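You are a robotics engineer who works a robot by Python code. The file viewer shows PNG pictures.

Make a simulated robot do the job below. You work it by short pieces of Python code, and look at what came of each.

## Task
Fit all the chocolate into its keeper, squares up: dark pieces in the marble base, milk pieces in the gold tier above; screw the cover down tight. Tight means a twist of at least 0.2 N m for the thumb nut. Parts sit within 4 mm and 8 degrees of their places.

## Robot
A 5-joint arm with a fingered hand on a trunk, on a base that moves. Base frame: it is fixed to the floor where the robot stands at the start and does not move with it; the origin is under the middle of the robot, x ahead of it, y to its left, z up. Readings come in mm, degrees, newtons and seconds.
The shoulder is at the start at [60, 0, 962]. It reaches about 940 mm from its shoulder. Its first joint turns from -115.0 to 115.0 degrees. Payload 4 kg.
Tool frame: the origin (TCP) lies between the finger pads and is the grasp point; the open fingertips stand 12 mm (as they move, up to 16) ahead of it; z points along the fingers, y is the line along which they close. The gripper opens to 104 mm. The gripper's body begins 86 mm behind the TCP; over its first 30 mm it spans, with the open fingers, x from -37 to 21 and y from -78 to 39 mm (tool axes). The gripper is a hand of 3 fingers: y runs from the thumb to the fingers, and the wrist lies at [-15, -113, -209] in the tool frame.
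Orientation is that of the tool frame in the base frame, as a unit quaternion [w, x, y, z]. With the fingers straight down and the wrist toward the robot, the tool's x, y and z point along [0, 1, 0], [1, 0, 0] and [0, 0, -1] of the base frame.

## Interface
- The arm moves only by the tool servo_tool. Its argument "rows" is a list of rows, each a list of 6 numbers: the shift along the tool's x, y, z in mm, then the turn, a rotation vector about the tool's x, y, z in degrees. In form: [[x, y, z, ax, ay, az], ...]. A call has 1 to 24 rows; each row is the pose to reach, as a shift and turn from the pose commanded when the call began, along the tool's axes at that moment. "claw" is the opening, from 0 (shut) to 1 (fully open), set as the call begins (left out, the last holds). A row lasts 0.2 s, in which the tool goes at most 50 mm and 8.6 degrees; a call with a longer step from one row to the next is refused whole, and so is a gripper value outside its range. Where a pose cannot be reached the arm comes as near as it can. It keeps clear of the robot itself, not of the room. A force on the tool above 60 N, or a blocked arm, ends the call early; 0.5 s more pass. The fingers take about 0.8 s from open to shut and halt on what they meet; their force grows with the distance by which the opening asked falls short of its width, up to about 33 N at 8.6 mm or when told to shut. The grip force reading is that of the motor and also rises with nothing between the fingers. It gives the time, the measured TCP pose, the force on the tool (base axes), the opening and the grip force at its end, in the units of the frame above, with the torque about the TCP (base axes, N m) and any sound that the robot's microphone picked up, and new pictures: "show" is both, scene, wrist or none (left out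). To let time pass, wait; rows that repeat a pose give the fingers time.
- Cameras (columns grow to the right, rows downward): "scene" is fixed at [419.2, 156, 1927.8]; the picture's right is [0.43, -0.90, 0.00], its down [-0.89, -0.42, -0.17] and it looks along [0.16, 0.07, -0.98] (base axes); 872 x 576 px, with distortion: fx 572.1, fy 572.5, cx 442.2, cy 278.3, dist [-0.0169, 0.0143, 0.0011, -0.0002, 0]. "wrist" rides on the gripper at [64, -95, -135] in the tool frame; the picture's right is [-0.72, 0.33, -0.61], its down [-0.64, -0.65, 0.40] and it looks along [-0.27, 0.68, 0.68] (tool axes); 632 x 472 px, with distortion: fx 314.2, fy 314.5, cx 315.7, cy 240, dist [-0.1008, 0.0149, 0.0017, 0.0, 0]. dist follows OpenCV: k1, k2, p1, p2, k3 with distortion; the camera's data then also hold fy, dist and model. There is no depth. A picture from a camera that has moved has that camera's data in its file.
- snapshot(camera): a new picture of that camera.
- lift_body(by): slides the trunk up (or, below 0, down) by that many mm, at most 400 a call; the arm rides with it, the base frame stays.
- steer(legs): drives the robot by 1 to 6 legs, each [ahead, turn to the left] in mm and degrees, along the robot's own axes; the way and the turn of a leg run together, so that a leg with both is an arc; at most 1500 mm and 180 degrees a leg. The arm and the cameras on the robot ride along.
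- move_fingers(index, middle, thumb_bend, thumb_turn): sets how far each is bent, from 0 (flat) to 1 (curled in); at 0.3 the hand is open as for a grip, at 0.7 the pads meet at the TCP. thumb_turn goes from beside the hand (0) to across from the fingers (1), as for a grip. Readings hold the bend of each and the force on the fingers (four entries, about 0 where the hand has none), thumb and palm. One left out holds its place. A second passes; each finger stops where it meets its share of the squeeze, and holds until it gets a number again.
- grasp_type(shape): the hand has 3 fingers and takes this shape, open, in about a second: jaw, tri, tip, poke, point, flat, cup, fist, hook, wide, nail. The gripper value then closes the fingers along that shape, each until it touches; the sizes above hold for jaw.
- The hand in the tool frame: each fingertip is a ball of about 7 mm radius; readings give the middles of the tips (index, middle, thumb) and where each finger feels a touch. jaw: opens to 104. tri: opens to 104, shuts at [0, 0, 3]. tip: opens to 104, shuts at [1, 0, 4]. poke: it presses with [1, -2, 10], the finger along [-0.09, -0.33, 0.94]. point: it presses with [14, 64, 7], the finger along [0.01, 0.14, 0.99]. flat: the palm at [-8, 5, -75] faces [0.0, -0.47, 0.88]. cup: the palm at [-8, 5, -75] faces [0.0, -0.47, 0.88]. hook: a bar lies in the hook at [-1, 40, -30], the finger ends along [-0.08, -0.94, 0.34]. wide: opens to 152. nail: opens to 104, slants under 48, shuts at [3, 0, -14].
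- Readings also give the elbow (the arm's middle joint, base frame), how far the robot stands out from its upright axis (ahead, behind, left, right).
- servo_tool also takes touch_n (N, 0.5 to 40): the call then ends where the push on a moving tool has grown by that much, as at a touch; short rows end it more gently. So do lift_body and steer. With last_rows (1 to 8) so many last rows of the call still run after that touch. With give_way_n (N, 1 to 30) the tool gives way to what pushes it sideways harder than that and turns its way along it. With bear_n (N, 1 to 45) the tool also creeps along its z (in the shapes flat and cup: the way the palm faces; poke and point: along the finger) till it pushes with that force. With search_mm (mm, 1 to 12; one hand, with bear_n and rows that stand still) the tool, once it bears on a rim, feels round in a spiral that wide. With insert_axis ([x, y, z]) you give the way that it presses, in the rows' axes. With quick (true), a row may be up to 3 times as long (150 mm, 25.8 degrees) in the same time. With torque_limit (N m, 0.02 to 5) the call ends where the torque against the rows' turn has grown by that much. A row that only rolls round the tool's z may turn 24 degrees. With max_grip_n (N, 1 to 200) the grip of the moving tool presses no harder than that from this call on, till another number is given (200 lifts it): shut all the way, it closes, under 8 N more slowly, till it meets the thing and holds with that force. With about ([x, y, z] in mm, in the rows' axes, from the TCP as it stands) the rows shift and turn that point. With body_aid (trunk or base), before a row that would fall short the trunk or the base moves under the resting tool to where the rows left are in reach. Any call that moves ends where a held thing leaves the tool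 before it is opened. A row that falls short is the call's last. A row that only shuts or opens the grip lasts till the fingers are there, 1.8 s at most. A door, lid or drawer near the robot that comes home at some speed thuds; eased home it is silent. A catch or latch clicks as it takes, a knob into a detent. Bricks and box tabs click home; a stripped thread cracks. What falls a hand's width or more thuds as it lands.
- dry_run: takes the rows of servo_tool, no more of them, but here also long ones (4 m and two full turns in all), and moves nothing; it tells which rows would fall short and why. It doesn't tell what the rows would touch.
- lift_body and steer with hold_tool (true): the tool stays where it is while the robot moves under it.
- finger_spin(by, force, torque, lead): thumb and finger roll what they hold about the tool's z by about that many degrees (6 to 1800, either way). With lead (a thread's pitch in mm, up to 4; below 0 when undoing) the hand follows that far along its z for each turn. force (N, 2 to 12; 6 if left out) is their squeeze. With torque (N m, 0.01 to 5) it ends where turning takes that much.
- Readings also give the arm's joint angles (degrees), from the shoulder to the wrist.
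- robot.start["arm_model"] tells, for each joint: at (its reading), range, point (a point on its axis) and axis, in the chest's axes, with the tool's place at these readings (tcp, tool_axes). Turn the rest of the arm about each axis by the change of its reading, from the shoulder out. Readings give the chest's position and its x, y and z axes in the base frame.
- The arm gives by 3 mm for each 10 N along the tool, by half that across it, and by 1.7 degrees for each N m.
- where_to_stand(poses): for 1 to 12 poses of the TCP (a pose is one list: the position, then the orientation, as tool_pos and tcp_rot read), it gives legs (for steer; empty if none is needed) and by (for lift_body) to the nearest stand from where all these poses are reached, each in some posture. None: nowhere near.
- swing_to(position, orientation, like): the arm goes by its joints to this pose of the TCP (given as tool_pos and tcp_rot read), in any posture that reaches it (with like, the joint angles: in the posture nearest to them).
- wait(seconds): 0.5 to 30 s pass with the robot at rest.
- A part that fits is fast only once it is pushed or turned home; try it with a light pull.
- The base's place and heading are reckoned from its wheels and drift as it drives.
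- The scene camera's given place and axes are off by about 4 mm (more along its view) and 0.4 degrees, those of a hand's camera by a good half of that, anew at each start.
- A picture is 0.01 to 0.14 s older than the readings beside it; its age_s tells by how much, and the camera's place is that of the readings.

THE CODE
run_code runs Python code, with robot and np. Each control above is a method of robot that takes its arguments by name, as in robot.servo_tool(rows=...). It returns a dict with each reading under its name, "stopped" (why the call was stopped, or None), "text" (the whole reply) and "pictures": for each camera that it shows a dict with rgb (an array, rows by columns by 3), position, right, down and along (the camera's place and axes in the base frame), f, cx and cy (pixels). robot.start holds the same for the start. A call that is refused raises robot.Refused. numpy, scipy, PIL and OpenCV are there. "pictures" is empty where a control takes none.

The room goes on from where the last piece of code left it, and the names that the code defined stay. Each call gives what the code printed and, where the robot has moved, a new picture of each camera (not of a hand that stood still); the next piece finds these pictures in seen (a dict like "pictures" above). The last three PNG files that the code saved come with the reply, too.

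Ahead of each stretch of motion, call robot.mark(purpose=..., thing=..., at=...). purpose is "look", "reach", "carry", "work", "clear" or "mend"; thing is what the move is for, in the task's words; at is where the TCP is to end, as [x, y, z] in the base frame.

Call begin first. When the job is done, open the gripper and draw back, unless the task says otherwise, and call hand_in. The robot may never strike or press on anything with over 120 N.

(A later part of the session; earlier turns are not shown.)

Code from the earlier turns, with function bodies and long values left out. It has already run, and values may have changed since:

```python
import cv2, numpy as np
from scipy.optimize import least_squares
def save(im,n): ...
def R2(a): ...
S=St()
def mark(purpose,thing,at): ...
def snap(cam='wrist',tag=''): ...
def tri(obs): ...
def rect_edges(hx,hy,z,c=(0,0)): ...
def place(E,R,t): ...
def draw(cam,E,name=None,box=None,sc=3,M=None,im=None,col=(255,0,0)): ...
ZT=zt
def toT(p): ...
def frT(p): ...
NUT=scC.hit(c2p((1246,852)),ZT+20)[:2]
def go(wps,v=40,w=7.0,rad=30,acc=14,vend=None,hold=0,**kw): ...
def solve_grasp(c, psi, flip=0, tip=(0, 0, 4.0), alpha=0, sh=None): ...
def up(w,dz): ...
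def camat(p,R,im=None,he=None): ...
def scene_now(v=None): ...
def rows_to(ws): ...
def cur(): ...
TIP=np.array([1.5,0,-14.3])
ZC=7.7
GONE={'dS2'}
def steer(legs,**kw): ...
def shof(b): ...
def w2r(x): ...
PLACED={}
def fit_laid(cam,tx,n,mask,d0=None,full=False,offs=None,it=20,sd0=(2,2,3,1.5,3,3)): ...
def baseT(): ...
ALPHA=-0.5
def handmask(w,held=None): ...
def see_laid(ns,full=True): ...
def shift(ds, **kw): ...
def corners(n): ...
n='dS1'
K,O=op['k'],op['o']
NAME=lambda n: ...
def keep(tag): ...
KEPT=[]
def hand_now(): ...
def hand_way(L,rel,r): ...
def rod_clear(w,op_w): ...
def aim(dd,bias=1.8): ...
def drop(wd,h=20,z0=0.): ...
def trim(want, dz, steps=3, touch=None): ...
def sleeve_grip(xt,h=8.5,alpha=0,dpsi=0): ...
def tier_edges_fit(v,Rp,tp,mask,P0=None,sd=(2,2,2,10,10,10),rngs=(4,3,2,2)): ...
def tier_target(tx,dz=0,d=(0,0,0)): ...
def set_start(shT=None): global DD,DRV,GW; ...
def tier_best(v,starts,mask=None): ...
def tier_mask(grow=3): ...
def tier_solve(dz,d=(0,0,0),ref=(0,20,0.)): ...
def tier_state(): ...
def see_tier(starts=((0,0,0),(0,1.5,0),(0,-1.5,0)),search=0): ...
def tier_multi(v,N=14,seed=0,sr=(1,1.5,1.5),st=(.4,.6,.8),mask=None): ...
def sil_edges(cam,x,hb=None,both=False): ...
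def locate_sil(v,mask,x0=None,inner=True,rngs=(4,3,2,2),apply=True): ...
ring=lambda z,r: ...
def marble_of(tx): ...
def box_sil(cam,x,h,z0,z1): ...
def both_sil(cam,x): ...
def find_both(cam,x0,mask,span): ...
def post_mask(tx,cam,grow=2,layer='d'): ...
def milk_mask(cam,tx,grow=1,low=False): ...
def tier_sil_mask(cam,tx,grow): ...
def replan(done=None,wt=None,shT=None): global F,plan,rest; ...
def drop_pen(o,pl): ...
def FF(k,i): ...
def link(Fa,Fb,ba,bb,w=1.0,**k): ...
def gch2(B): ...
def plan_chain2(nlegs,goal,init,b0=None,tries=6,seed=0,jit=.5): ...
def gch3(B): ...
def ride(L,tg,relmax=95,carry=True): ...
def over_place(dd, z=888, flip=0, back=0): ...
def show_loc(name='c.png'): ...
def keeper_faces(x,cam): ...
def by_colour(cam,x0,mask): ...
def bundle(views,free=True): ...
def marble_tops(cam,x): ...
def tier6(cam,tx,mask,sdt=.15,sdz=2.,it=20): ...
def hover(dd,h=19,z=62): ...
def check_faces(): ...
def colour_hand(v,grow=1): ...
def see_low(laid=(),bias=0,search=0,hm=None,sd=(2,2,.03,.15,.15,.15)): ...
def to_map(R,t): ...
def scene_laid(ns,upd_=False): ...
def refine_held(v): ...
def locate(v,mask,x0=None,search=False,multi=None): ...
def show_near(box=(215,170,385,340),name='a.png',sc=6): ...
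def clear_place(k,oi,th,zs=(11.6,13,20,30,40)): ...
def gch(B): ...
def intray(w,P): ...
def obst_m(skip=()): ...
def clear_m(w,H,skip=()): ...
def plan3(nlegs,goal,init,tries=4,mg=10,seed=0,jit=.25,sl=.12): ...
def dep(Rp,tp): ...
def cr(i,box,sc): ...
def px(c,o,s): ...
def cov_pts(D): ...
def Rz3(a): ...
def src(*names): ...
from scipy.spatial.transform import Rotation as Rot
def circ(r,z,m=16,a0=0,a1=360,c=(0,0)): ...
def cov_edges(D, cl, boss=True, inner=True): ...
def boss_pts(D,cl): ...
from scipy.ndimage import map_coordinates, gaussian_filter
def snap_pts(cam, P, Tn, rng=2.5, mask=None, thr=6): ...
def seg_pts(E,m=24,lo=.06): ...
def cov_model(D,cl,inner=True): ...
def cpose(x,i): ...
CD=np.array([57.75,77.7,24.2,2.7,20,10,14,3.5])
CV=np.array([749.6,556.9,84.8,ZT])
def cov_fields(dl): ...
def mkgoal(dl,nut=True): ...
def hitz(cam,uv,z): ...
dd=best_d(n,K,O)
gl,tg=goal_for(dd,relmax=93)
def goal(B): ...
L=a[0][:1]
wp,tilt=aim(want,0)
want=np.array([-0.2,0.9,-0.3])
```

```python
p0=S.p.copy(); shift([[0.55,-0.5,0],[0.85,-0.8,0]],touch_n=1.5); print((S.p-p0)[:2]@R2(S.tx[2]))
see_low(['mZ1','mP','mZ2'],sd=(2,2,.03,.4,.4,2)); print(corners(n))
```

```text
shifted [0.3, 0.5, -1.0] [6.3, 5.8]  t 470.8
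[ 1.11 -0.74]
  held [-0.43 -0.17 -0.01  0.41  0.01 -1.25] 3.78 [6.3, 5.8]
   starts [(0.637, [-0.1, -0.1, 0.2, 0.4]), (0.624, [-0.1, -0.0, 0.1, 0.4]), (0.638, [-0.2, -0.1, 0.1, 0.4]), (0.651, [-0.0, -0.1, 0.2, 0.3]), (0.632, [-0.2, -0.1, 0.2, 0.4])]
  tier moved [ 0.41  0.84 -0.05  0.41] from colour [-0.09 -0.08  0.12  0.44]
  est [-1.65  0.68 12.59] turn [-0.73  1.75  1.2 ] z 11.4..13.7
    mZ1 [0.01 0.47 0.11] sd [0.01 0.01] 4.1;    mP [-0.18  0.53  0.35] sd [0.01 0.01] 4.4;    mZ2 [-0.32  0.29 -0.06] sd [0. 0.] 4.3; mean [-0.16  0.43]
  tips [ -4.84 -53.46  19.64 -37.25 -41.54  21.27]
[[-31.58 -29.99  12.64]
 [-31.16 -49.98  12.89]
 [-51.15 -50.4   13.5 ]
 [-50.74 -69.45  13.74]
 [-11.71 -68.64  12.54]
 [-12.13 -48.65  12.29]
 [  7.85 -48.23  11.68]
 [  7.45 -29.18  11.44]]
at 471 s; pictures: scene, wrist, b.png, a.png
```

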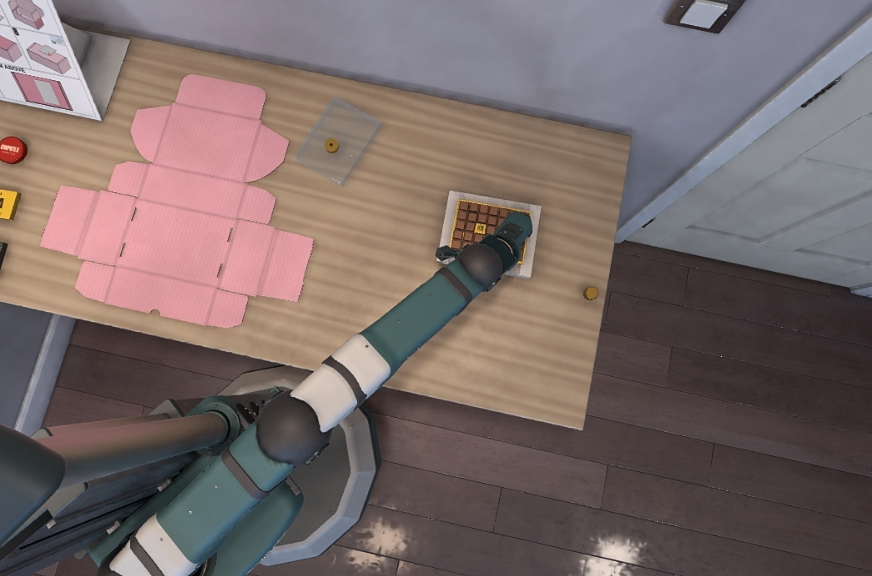

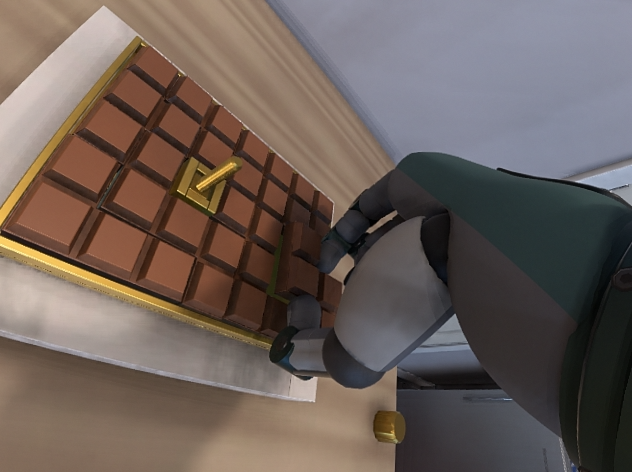

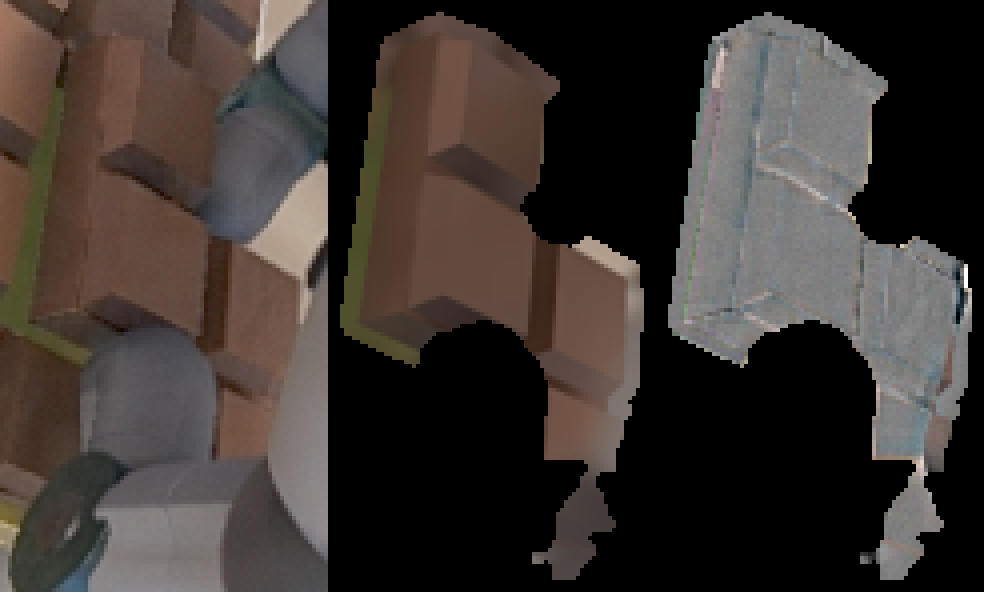

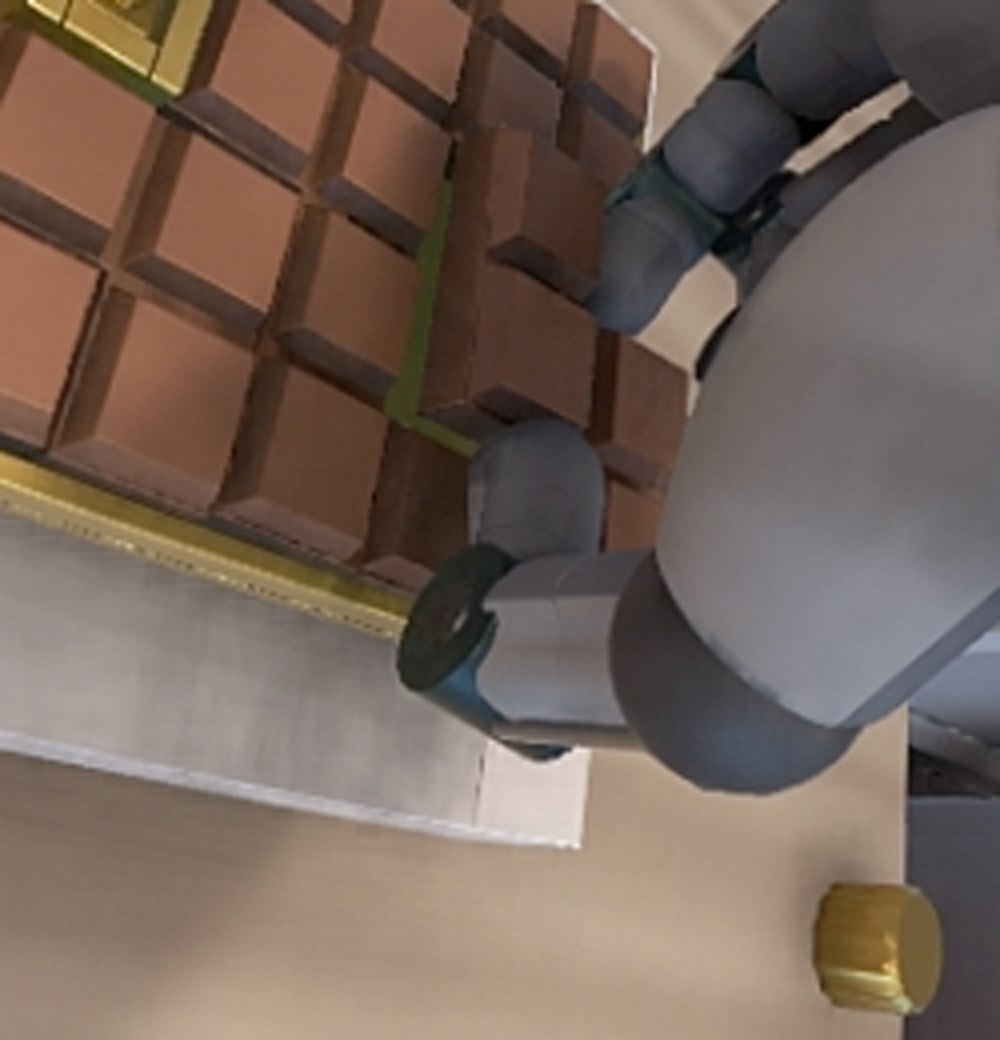

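```python
p0=S.p.copy(); want=np.array([-0.3,0.8,0.1]); trim(want,0,steps=3,touch=1.5); print((S.p-p0)[:2]@R2(S.tx[2]))
see_low(['mZ1','mP','mZ2'],sd=(2,2,.03,.4,.4,2)); print(corners(n)); print(S.r['fingertips'],S.r['bend'])
```

```text
trimmed [ 1.25  0.6  -0.    0.96  1.47] tilt -0.6 [-0.1, 0.1, -0.2] [7.8, 7.5]  t 471.9
[ 1.7  -0.31]
  held [ 0.25  0.14 -0.02 -0.36 -0.56  0.03] 3.66 [7.8, 7.5]
   starts [(0.614, [-0.1, -0.0, 0.1, 0.1]), (0.608, [0.0, -0.0, 0.1, -0.1]), (0.622, [-0.1, -0.0, 0.1, 0.1]), (0.622, [-0.0, -0.1, 0.1, 0.0]), (0.618, [-0.1, -0.1, 0.1, 0.2])]
  tier moved [ 0.06 -0.85 -0.06 -0.53] from colour [ 0.02 -0.04  0.11 -0.08]
  est [ 0.59  1.16 13.9 ] turn [-1.06  0.11 -0.1 ] z 13.5..14.3
    mZ1 [0.12 0.26 0.22] sd [0.01 0.01] 3.8;    mP [-0.01  0.37  0.4 ] sd [0.01 0.01] 4.3;    mZ2 [-0.2   0.17 -0.01] sd [0. 0.] 4.2; mean [-0.03  0.27]
  tips [ -3.17 -53.41  21.29 -34.63 -41.44  22.26]
[[-28.9  -29.3   13.56]
 [-28.94 -49.3   13.93]
 [-48.94 -49.26  13.97]
 [-48.97 -68.32  14.32]
 [ -9.91 -68.38  14.25]
 [ -9.87 -48.39  13.87]
 [ 10.13 -48.42  13.83]
 [ 10.16 -29.36  13.48]]
[[2.7, 15.3, -12.7], [-7.6, -2.7, -58.3], [1.9, -18.3, -14.8]] [0.73, 1.0, 0.5, 1.0]
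at 472 s; pictures: scene, wrist, b.png, a.png
```

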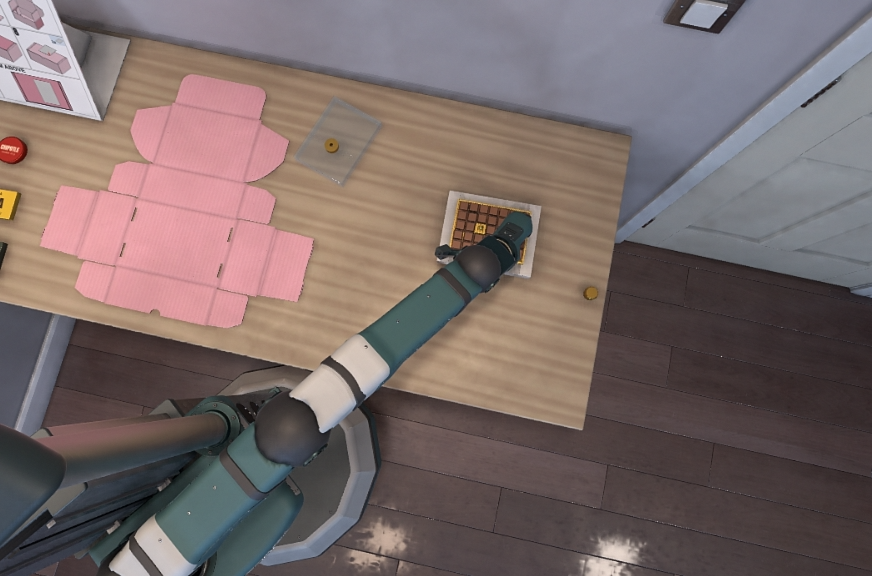

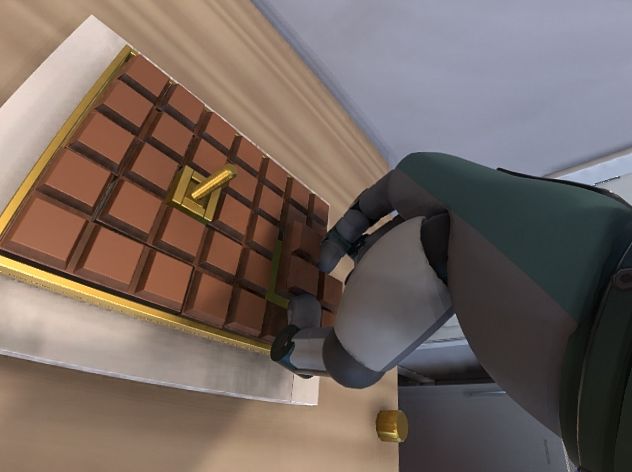

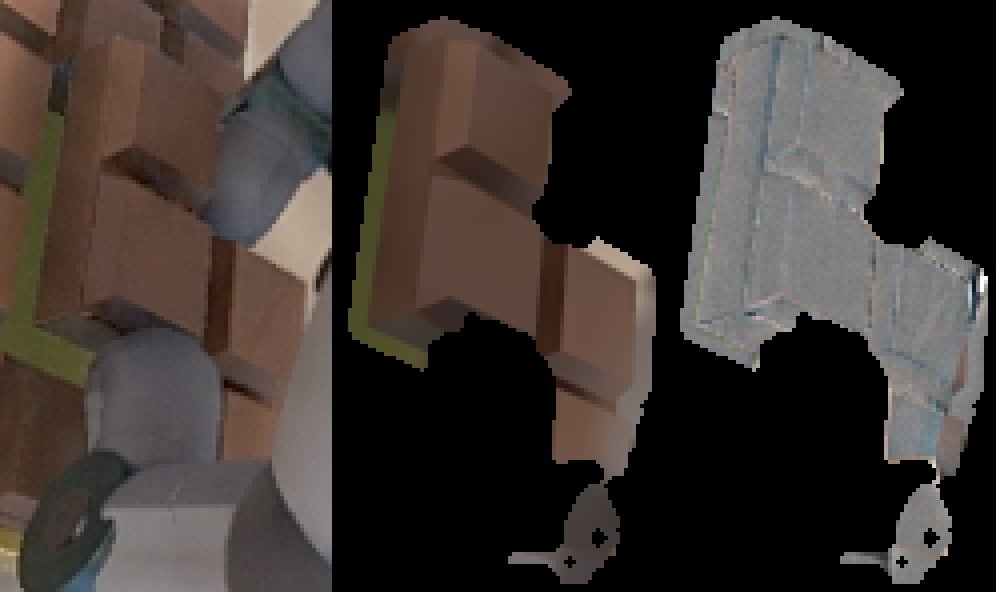

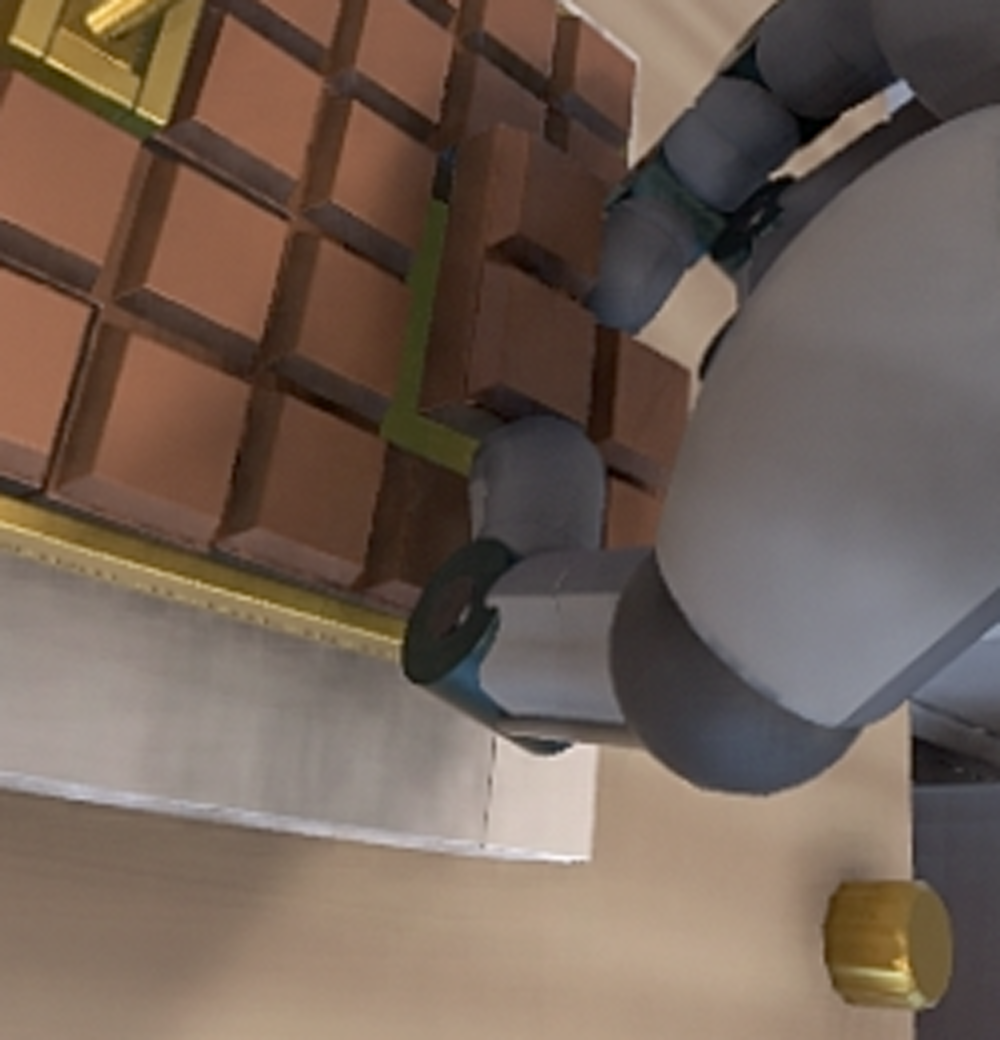

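```python
mark('clear',NAME(n),up(cur(),50)); drop(27,h=50); PLACED[n]=(K,O,dd); GONE.add(n); see_laid(['mS1','mT']); keep('nut6')
```

```text
t 474.6 p [697.7, 187.4, 892.1] az -16.5 b 40.9 rho -19.6 oop -0.05 F [0.5, 0.1, -0.6] w 27.0 ff 0.1 stop None base [-48.4, 468.0, -108.9] ch [-43.7, 467.2, 1041.9]
  tier moved [ 0.19 -0.7  -0.01  0.73] from colour [-0.1  -0.19  0.09  0.07]
  mS1 flat [-0.69  0.17 -0.2 ] 4.27 free [-0.66  0.46  0.35  0.37  0.04 -0.78] 4.28 sd [0.01 0.01 0.03]
  mT flat [-0.32 -0.53 -0.47] 4.25 free [-0.58 -0.51 -0.52  0.41 -0.11  0.14] 4.29 sd [0.   0.   0.01]
at 475 s; pictures: scene, wrist, b.png, a.png
```

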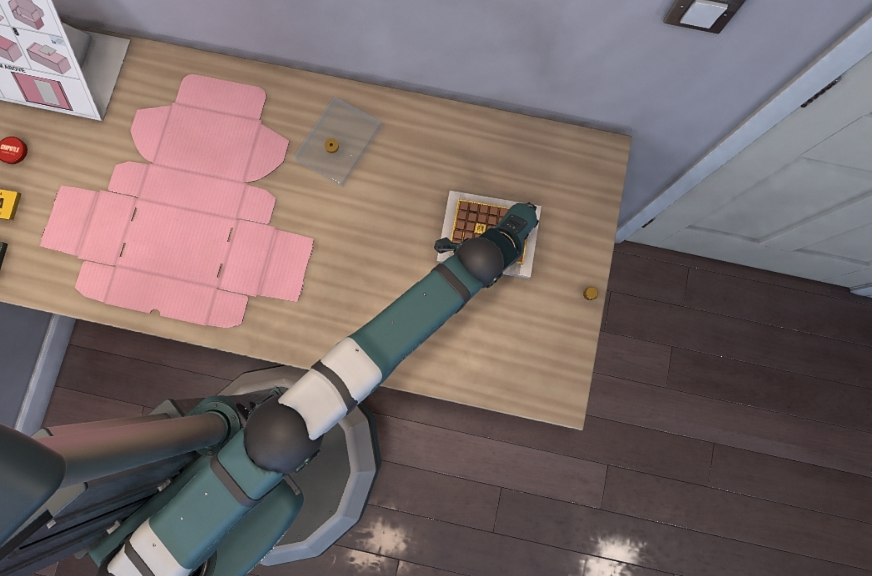

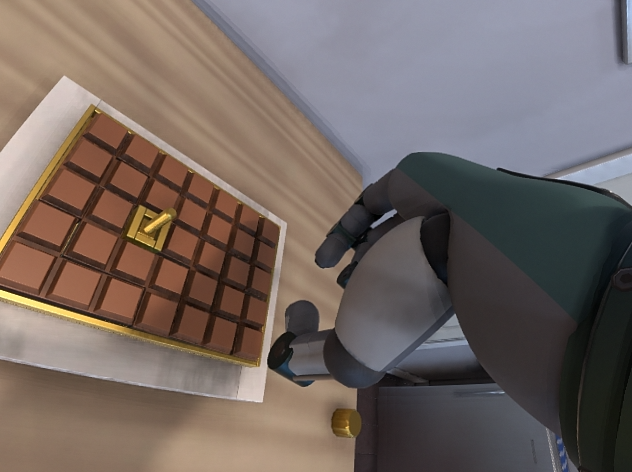

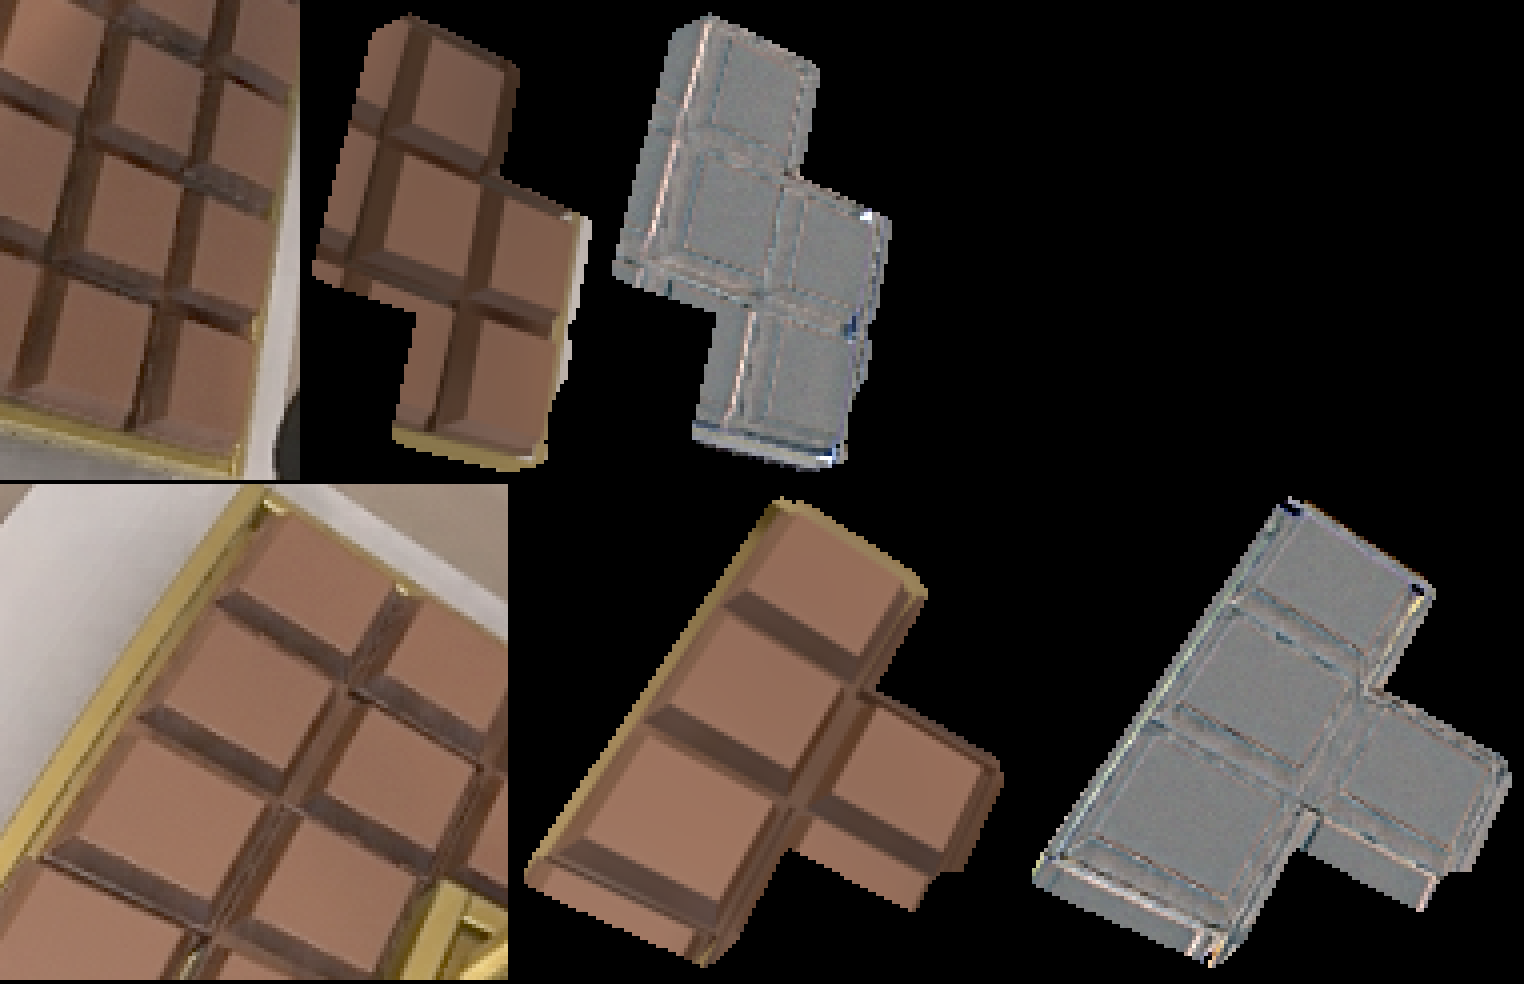

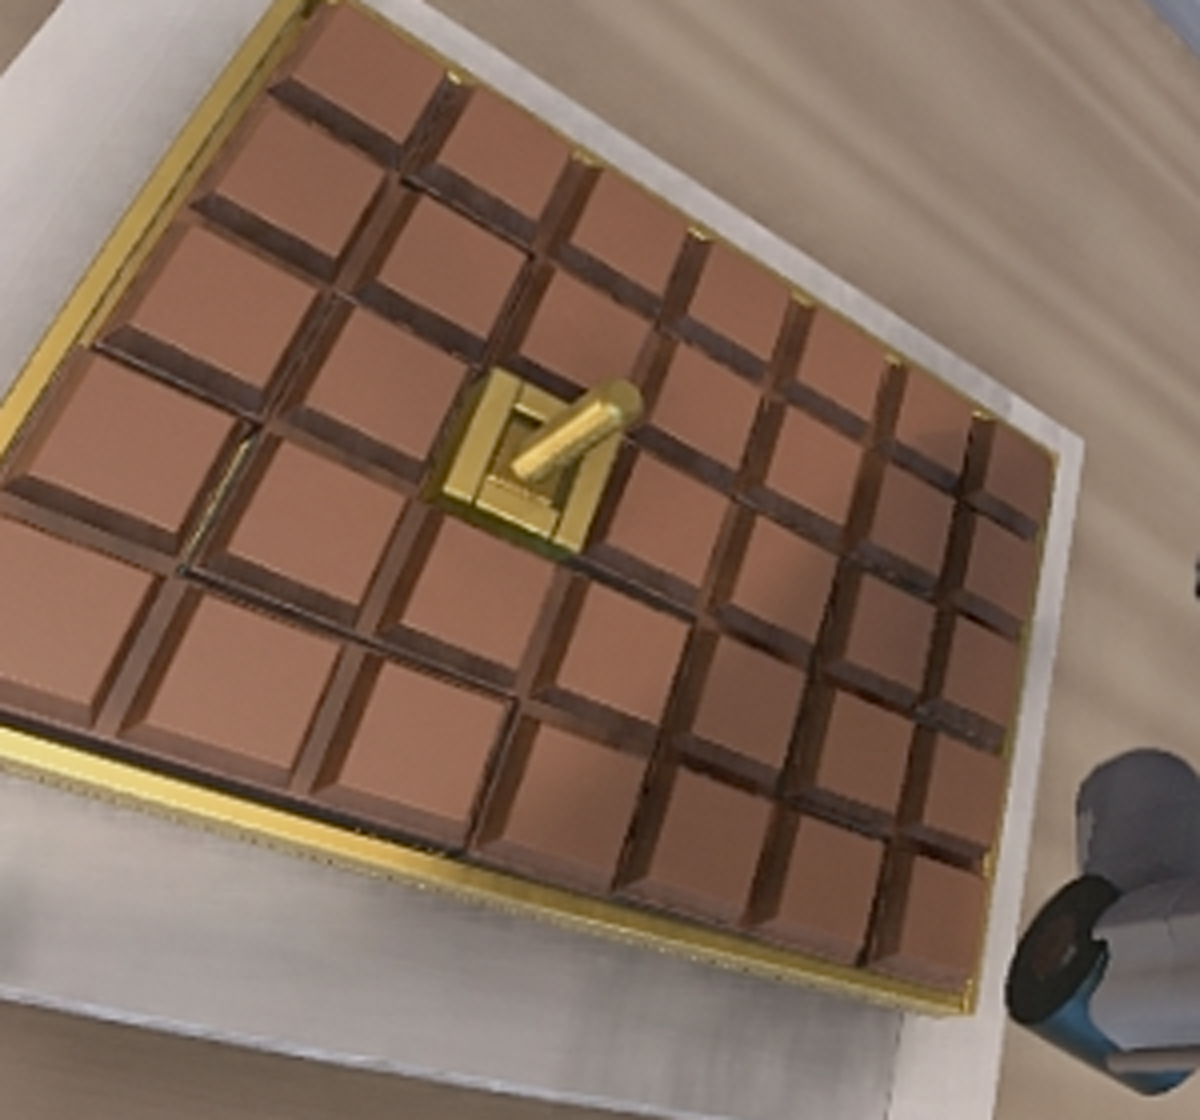

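```python
for k in [k for k in PLACED if k[0]=='m']:
    a=fit_laid(S.c2,S.tx,k,S.m); b=fit_laid(S.c2,S.tx,k,S.m,d0=a[0],full=True); print(k,a[0][:3],'free',b[0],'%.2f %.2f'%(a[2],b[2])); PLACED[k]=(*PLACED[k][:2],a[0][:3])
print([(i,k[0]) for i,k in enumerate(KEPT)][14:])
ims=[]
for i in [14,15,16,17,20,21,22]:
    if i>=len(KEPT): continue
    c=KEPT[i][1]; p=c.proj(np.r_[NUT[:2],810]).round().astype(int); 
    if not(0<p[0]<632 and 0<p[1]<472): continue
    x0=int(np.clip(p[0]-40,0,552)); y0=int(np.clip(p[1]-40,0,392)); print(i,x0,y0,c.t); ims.append(cr(i,(x0,y0,x0+80,y0+80),6))
while len(ims)<6: ims.append(ims[0]*0)
save(np.vstack([np.hstack(ims[:3]),np.hstack(ims[3:6])]),'a.png')
```

```text
mI [ 0.06  0.35 -0.68] free [-2.04  2.08 -1.7   2.94 -1.59  1.4 ] 4.11 4.06
mS2 [ 0.09  0.09 -0.6 ] free [ 0.38 -0.02 -0.54 -0.35 -0.13 -0.2 ] 3.65 3.63
mZ2 [-0.17  0.57 -0.86] free [-0.05  0.52 -0.78 -0.33  0.13  0.03] 4.17 4.15
mL [0.05 0.63 0.19] free [-0.15  0.82  0.31  0.18  0.94  0.86] 4.28 4.30
mP [-0.13  0.64 -0.03] free [ 0.08  0.45 -0.13 -0.31 -0.2   0.03] 3.93 3.86
mZ1 [-0.11  0.92 -1.43] free [-0.05  0.77 -1.55 -0.14 -0.39  0.13] 3.80 3.69
mT [-0.3  -0.5  -0.43] free [-0.87 -0.42 -0.4   0.8   0.09  0.4 ] 3.81 3.85
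mS1 [-0.66  0.18 -0.12] free [-0.54  0.13  0.16  0.03 -0.25 -0.64] 3.88 3.88
[(14, 'nut'), (15, 'nut'), (16, 'nut2'), (17, 'nut3'), (18, 'cover2'), (19, 'cover3'), (20, 'nut4'), (21, 'nut5'), (22, 'nut6')]
15 301 123 [ 419.82  195.1  1023.32]
16 358 392 [571.44 -83.5  950.53]
17 285 392 [ 569.15  -83.23 1024.12]
20 296 366 [ 623.9   213.8  1003.53]
21 341 385 [626.96 228.51 963.19]
22 304 379 [ 625.3   232.11 1005.16]
at 475 s; pictures: a.png
```

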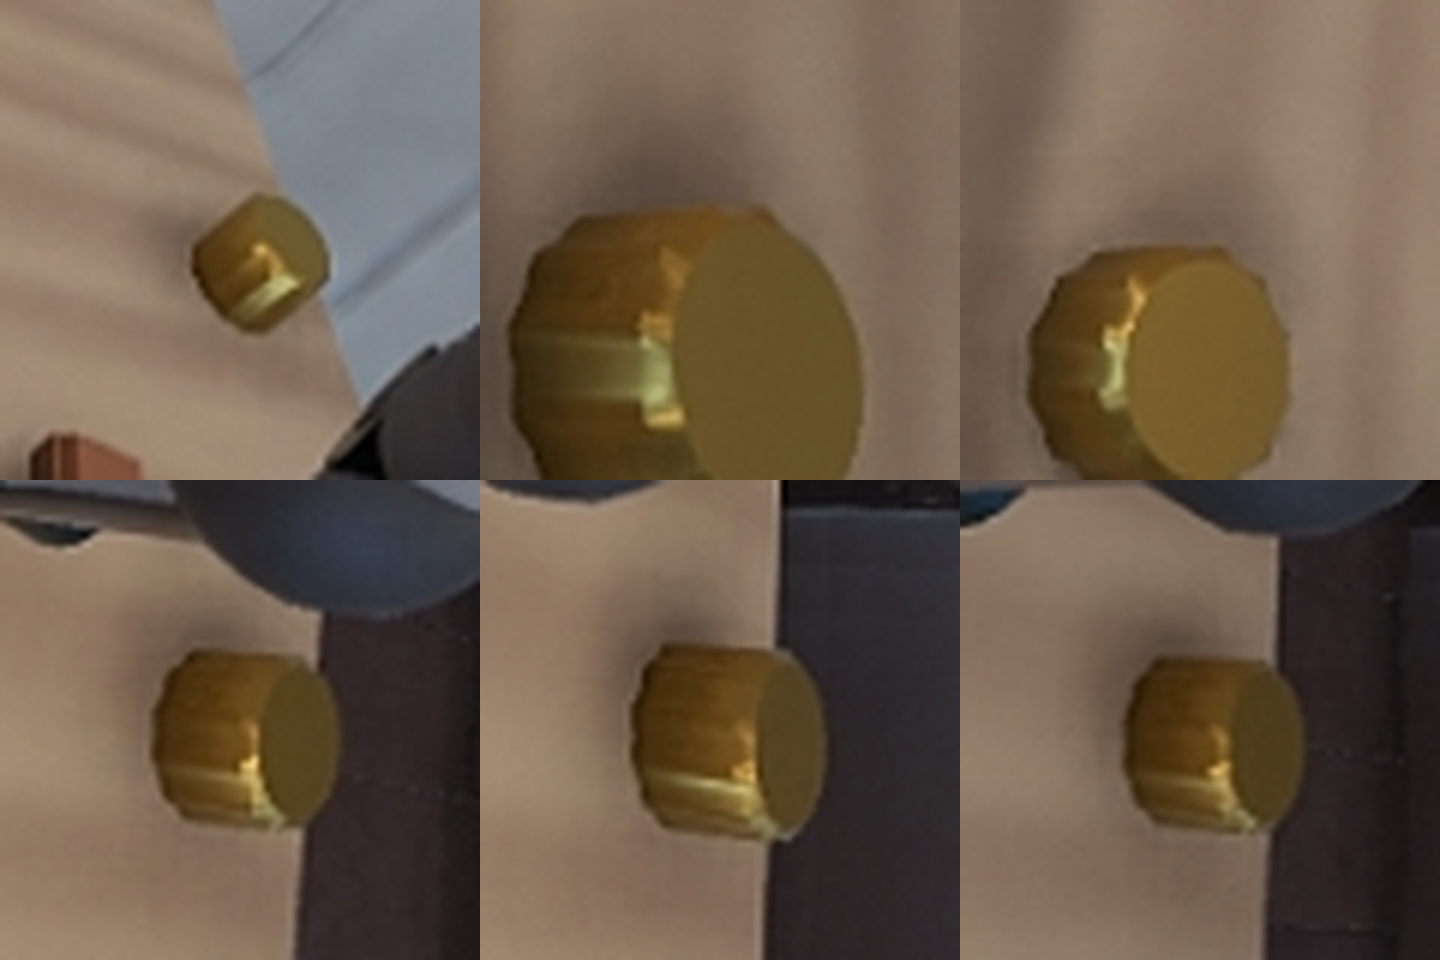

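```python
def nut_model(D,cl):
    r,h,rt,ch=D; az=np.degrees(np.arctan2(cl[1],cl[0])); el=np.degrees(np.arctan2(cl[2]-h,np.hypot(*cl[:2]))); lim=np.degrees(np.arccos(min(r/np.hypot(*cl[:2]),1)))
    def arc(r,z,a0,a1,m): a=np.radians(az+np.linspace(a0,a1,m)); return np.c_[r*np.cos(a),r*np.sin(a),np.full(m,z)],np.c_[-np.sin(a),np.cos(a),np.zeros(m)]
    L=[arc(rt,h,-75,75,16),arc(r,0,-75,75,22)]
    L.append(arc(rt,h,135,225,10) if el<45 else arc(r,h-ch,110,250,18))
    for s in (-1,1):
        a=np.radians(az+s*lim); z=np.linspace(2,h-ch-2,7); L.append((np.c_[np.full(7,r*np.cos(a)),np.full(7,r*np.sin(a)),z],np.tile([0,0,1.],(7,1))))
    return np.vstack([l[0] for l in L]),np.vstack([l[1] for l in L])
sc=scene_now()
ids=[15,16,17,20,21,22]; cams=[KEPT[i][1] for i in ids]
tops={15:((301,123),(293,237)),16:((358,392),(288,372)),17:((285,392),(245,372)),20:((296,366),(300,260)),21:((341,385),(311,268)),22:((304,379),(305,267))}
X,e=tri([(KEPT[i][1],px(c,o,6)) for i,(o,c) in tops.items()]); print(X,np.round(e,1).tolist())
def npos(x,i): return np.r_[x[:2],ZT]+x[6+3*i:9+3*i]
x=np.r_[X[:2],12.5,X[2]-ZT,11,1.5,np.zeros(3*len(cams))]
for i,c in enumerate(cams):
    o,q=tops[ids[i]]; r=c.ray(px(q,o,6)); r/=np.linalg.norm(r); x[6+3*i:9+3*i]=c.t+r*((X-c.t)@r)-X
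cls=[c.t-npos(x,i) for i,c in enumerate(cams)]
for rng in (3,2.5,2,1.5,1.5):
    M=[snap_pts(c,nut_model(x[2:6],cls[i])[0]+npos(x,i),nut_model(x[2:6],cls[i])[1],rng,thr=5) for i,c in enumerate(cams)]
    def res(x): return np.r_[np.concatenate([(((c.proj(nut_model(x[2:6],cls[i])[0]+npos(x,i))-M[i][0])*M[i][1]).sum(1))[M[i][2]]/.3 for i,c in enumerate(cams)]),x[6:]/1.5*2,(x[5]-1.5)]
    oo=least_squares(res,x,loss='soft_l1'); x=oo.x; print(rng,x[:6].round(2),np.median(np.abs(oo.fun))*.3)
print(x[6:].reshape(-1,3).round(1)); XN=x.copy()
ims=[]
for i,c in enumerate(cams):
    x0,y0=tops[ids[i]][0]; r,h,rt,ch=x[2:6]; ims.append(draw(c,place(circ(r,0,24)+circ(r,h-ch,24)+circ(rt,h,24),np.eye(3),npos(x,i)),None,(x0,y0,x0+80,y0+80),6,M=[(0,M[i][0][M[i][2]],0)]))
save(np.vstack([np.hstack(ims[:3]),np.hstack(ims[3:6])]),'a.png')
```

```text
[698.7  -40.47 818.64] [[-0.9, -0.1], [0.2, -0.3], [2.4, 1.9], [0.0, 1.2], [-0.3, 0.5], [-0.0, 0.6]]
3 [698.97 -40.2   12.72  18.89  11.11   2.52] 0.13410793397727327
2.5 [698.96 -40.2   12.75  18.85  11.11   2.52] 0.1381887848875776
2 [698.95 -40.2   12.75  18.87  11.09   2.48] 0.12483674398134084
1.5 [698.95 -40.21  12.75  18.86  11.08   2.48] 0.12716023268529225
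1.5 [698.95 -40.21  12.75  18.86  11.08   2.48] 0.1267266765161152
[[-0.1 -1.2  0.3]
 [ 0.  -0.  -0.2]
 [-1.9  0.7 -0.1]
 [ 0.3  0.1 -0.1]
 [ 0.3  0.2  0.3]
 [ 0.3 -0.1  0.3]]
at 475 s; pictures: a.png
```

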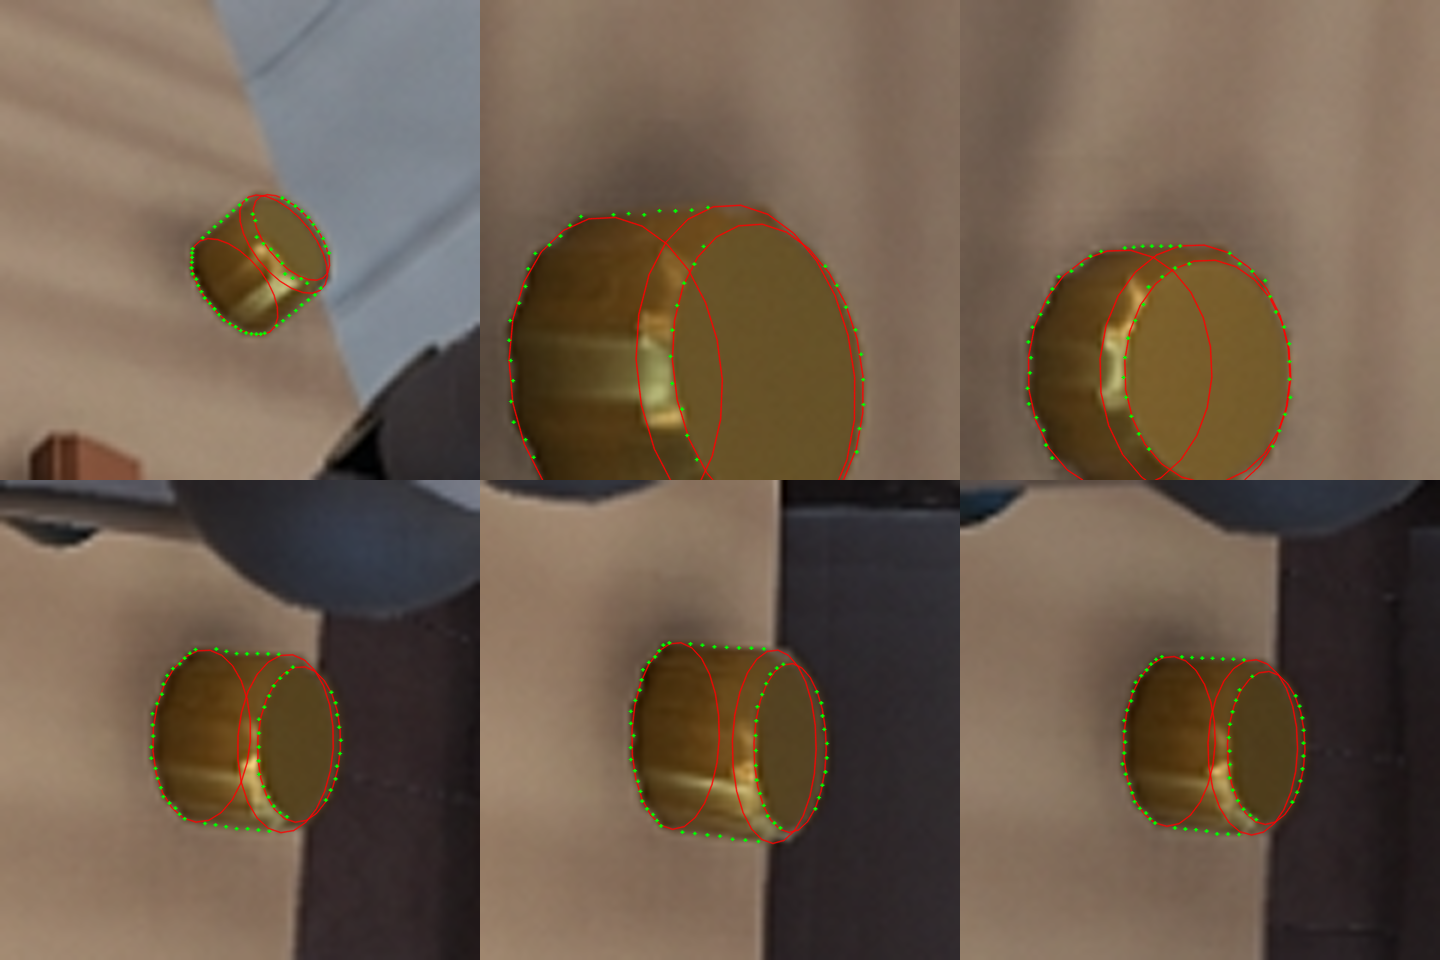

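```python
ND=np.array([12.75,18.9,11.1,2.5]); NUT=np.array([699.,-40.2]); nutT=toT(NUT); print(nutT,baseT())
RES={}
for dl in (4,8,12):
    FC=cov_fields(dl)
    def goal(B):
        v=nutT-shof(B[1]); return np.r_[link(*FC,B[0],B[1]),max(np.linalg.norm(v)-780,0)/4]
    for nl,init in [([1,2],[[444,70],[-709,-34],[435,100]]),([1,3],[[430,65],[-446,-34],[-47,66],[247,33]])]:
        a=plan3(nl,goal,init,mg=12,tries=2); RES[dl,sum(nl)]=a; print('   ',dl,[np.round(F(shof(b)),1).tolist() for F,b in zip(FC,a[1])])
```

```text
[ 671.66 -197.7 ] [ 111.75  467.72 -127.02]
  cost 13.2 [[407.0, 63.0], [-718.0, -36.0], [443.0, 100.0]] ends [[75.0, 83.0, -64.0], [227.0, 484.0, 0.0]] sh [[101.0, 29.0], [287.0, 484.0]] goal {4: 1.4, 9: 2.1, 10: -0.7, 11: 0.7} clear [43.0, 97.0, 125.0, 82.0, 132.0, 195.0, 196.0, 181.0, 142.0, 70.0, 19.0]
    4 [[34.4, 662.9, 22.4], [35.1, 467.5, -46.8]]
  cost 12.9 [[407.0, 62.0], [-453.0, -30.0], [-35.0, 64.0], [261.0, 31.0]] ends [[73.0, 83.0, -65.0], [227.0, 484.0, 0.0]] sh [[98.0, 28.0], [287.0, 484.0]] goal {4: 1.4, 9: 2.1, 10: -0.7, 11: 0.7} clear [43.0, 97.0, 125.0, 84.0, 112.0, 158.0, 170.0, 165.0, 157.0, 149.0, 169.0, 141.0, 93.0, 45.0]
    4 [[34.4, 666.1, 22.3], [35.1, 467.3, -46.8]]
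  cost 5.7 [[454.0, 67.0], [-779.0, -0.0], [600.0, 67.0]] ends [[84.0, 40.0, -60.0], [205.0, 461.0, 7.0]] sh [[114.0, -12.0], [265.0, 468.0]] goal {} clear [45.0, 104.0, 131.0, 72.0, 137.0, 247.0, 356.0, 414.0, 307.0, 192.0, 71.0]
    8 [[33.0, 672.0, 25.2], [33.0, 476.9, -44.3]]
  cost 5.5 [[418.0, 64.0], [-466.0, -27.0], [-24.0, 65.0], [278.0, 25.0]] ends [[78.0, 73.0, -63.0], [227.0, 481.0, 0.0]] sh [[105.0, 20.0], [287.0, 481.0]] goal {} clear [43.0, 98.0, 126.0, 79.0, 108.0, 159.0, 191.0, 194.0, 175.0, 174.0, 199.0, 167.0, 110.0, 53.0]
    8 [[30.1, 672.0, 23.0], [30.1, 475.0, -46.5]]
  cost 5.8 [[496.0, 72.0], [-748.0, -0.0], [570.0, 71.0]] ends [[102.0, 4.0, -55.0], [180.0, 435.0, 15.0]] sh [[136.0, -45.0], [238.0, 451.0]] goal {} clear [46.0, 110.0, 127.0, 55.0, 126.0, 247.0, 369.0, 435.0, 332.0, 228.0, 66.0]
    12 [[31.3, 672.0, 28.1], [31.4, 489.5, -41.4]]
  cost 5.5 [[416.0, 66.0], [-466.0, -28.0], [-24.0, 65.0], [282.0, 25.0]] ends [[84.0, 76.0, -61.0], [227.0, 481.0, -0.0]] sh [[113.0, 23.0], [287.0, 481.0]] goal {} clear [43.0, 98.0, 125.0, 71.0, 103.0, 156.0, 194.0, 199.0, 178.0, 177.0, 204.0, 171.0, 112.0, 54.0]
    12 [[25.4, 672.0, 23.2], [25.5, 484.0, -46.3]]
at 475 s; pictures: none, as the robot has not moved
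```

```python
L=np.array([[420,64.5]]); h=hand_now(); rel0=np.degrees(np.arctan2(h[1],h[0]-60)); r0=np.hypot(h[0]-60,h[1]); hand_way(L,rel0,r0)
xc=w2r(CV); mark('reach','cover',np.r_[xc[:2],ZT+24].tolist())
steer(L); print(baseT(),S.r['stopped'])
def fit_cover(cam,R,t,free='flat',rngs=(5,3,2,1.5),mask=None,sd=None,inner=True,pic='b.png',thr=4):
    # cover pose (R,t) in the frame of cam; parameters: shift (3) and turn (3) in the cover's axes about the boss
    c0=np.array([0,0,CD[2]+7.]); sd=np.array(sd if sd is not None else [30,30,2,.25,.25,5]); x=np.zeros(6); P,Tn=cov_model(CD,R.T@(cam.t-t),inner)
    def pose(x): Q=Rot.from_rotvec(np.radians(x[3:])).as_matrix(); return R@Q,t+R@(c0+x[:3]-Q@c0)
    for rng in rngs:
        R1,t1=pose(x); q,N,ok=snap_pts(cam,P@R1.T+t1,Tn@R1.T,rng,mask,thr)
        def res(x): R1,t1=pose(x); return np.r_[(((cam.proj(P@R1.T+t1)-q)*N).sum(1))[ok]/.3,x/sd*2]
        o=least_squares(res,x,loss='soft_l1' if rng>2 else 'cauchy'); x=o.x
    R1,t1=pose(x); D=CD; E=rect_edges(D[0],D[1],D[2],(0,-D[4]))+rect_edges(D[0],D[1],0,(0,-D[4]))+circ(D[6],D[2]+D[5])+circ(D[7],D[2]+D[5])
    if pic:
        p=cam.proj(np.array([e[0] for e in place(E,R1,t1)])); lo=np.clip(p.min(0)-15,0,[600,440]).astype(int); hi=np.clip(p.max(0)+15,30,[632,472]).astype(int)
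        draw(cam,place(E,R1,t1),pic,(*lo,*hi),int(np.clip(1400/(hi-lo).max(),2,6)),M=[(0,q[ok],0)])
    sig=np.sqrt(np.diag(np.linalg.inv(o.jac.T@o.jac))); print('  cover fit',x.round(2),'n',ok.sum(),'med %.2f'%(np.median(np.abs(o.fun[:-6]))*.3),'sd',sig.round(2)); return R1,t1
v=snap(); cam=camat(S.p,S.R,v.im); xc=w2r(CV); print(cam.proj(np.r_[xc[:2],xc[3]+34]))
```

```text
hand way [[728.0, -30.0], [784.0, 54.0], [819.0, 149.0], [829.0, 249.0], [816.0, 349.0]] max x 829 base clear 28
t 477.8 p [619.7, 634.7, 891.8] az 48.6 b 40.8 rho -19.4 oop -0.08 F [-0.5, -1.1, -0.4] w 27.0 ff 0.1 stop None base [57.1, 85.5, -43.8] ch [54.8, 80.7, 1041.4]
[ 84.17  69.82 -61.95] None
[309.05 358.04]
at 478 s; pictures: scene, wrist
```

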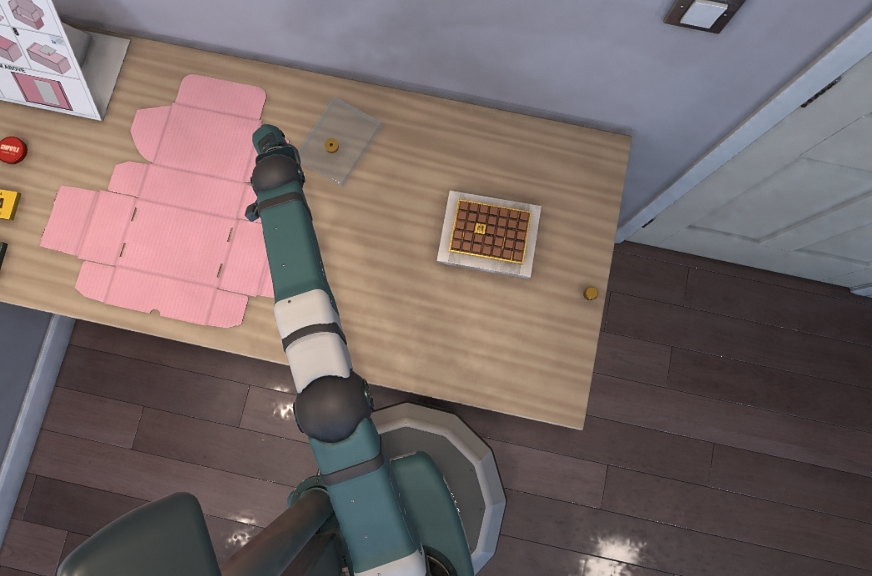

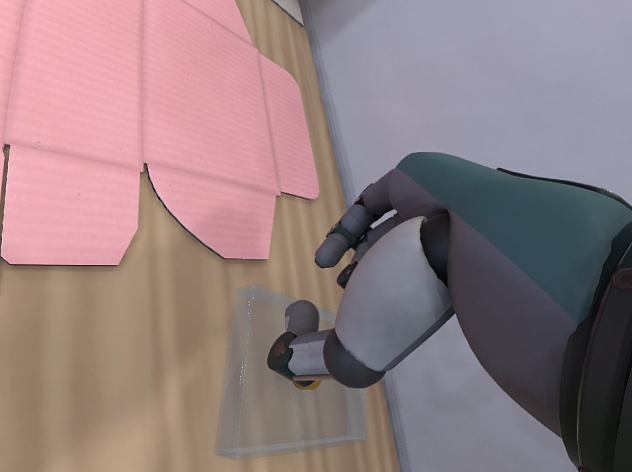

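```python
m=handmask(S.r['fingertips']); R0=Rz3(xc[2]); t0=np.r_[xc[:2],xc[3]]
def cov_score(cam,R,t,mask,G):
    P,Tn=cov_model(CD,R.T@(cam.t-t),False); p=cam.proj(P@R.T+t); ok=(p[:,0]>2)&(p[:,0]<629)&(p[:,1]>2)&(p[:,1]<469); p=p[ok]; pi=p.round().astype(int); k=mask[pi[:,1],pi[:,0]]
    return (map_coordinates(G,[p[k,1],p[k,0]],order=1)-2.5).sum()
def gradim(im):
    f=im.astype(float); c=np.stack([f[...,0]-f[...,2],f.mean(-1)*.5],-1); return np.minimum(np.sqrt(sum(gaussian_filter(c[...,k],1.,order=o)**2 for k in (0,1) for o in ((0,1),(1,0)))),6)
def cov_search(cam,R0,t0,mask,w=24,st=2):
    G=gaussian_filter(gradim(cam.im),.8); best=max((cov_score(cam,R0@Rz3(a),t0+[dx,dy,0],mask,G),dx,dy,a) for dx in np.arange(-w,w+1,st) for dy in np.arange(-w,w+1,st) for a in (-1.5,0,1.5)); print('  search',best)
    return R0@Rz3(best[3]),t0+[best[1],best[2],0]
Rc,tc=fit_cover(cam,*cov_search(cam,R0,t0,m),mask=m,rngs=(3,2,1.5)); print(tc-t0,np.degrees(np.arctan2(Rc[1,0],Rc[0,0]))-xc[2])
def yawof(R): return np.degrees(np.arctan2(R[1,0],R[0,0]))
def cov_grip(Rc,tc,dl): return solve_grasp(tc+[0,0,CD[2]+ZC],yawof(Rc)-90+dl,0,tip=TIP+[0.6,-.3,0],alpha=ALPHA)
for dl in (6,9,12):
    wg,th=cov_grip(Rc,tc,dl); print(dl,wg,th,robot.dry_run(rows=rows_to([up(wg,60),up(wg,20),up(wg,-2),up(wg,100)]))['text'][:150])
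```

```text
search (np.float64(164.00140523552855), np.int64(4), np.int64(-8), 0)
  cover fit [-1.23  0.12 -0.27 -0.02 -0.81 -0.03] n 108 med 0.27 sd [0.13 0.23 0.21 0.09 0.23 0.07]
[ 3.9  -8.8  -0.26] -0.02962767684702783
6 [ 697.85  591.03  841.53 -129.6     0.04] -36.42406055736401 would fall short: row 1, 2, 3, 4 (row 1: the arm is stretched; short by 86.0 mm and 164.0 degrees; no clear posture reaches the last pose from here; w
9 [ 698.25  591.9   842.29 -132.26    0.05] -31.927904251632867 would fall short: row 1, 2, 3, 4 (row 1: the arm is stretched; short by 86.0 mm and 167.0 degrees; no clear posture reaches the last pose from here; w
12 [ 698.57  592.74  842.91 -134.44    0.05] -27.954480983335525 would fall short: row 1, 2, 3, 4 (row 1: the arm is stretched; short by 86.0 mm and 169.0 degrees; no clear posture reaches the last pose from here; w
at 478 s; pictures: scene, wrist, b.png
```

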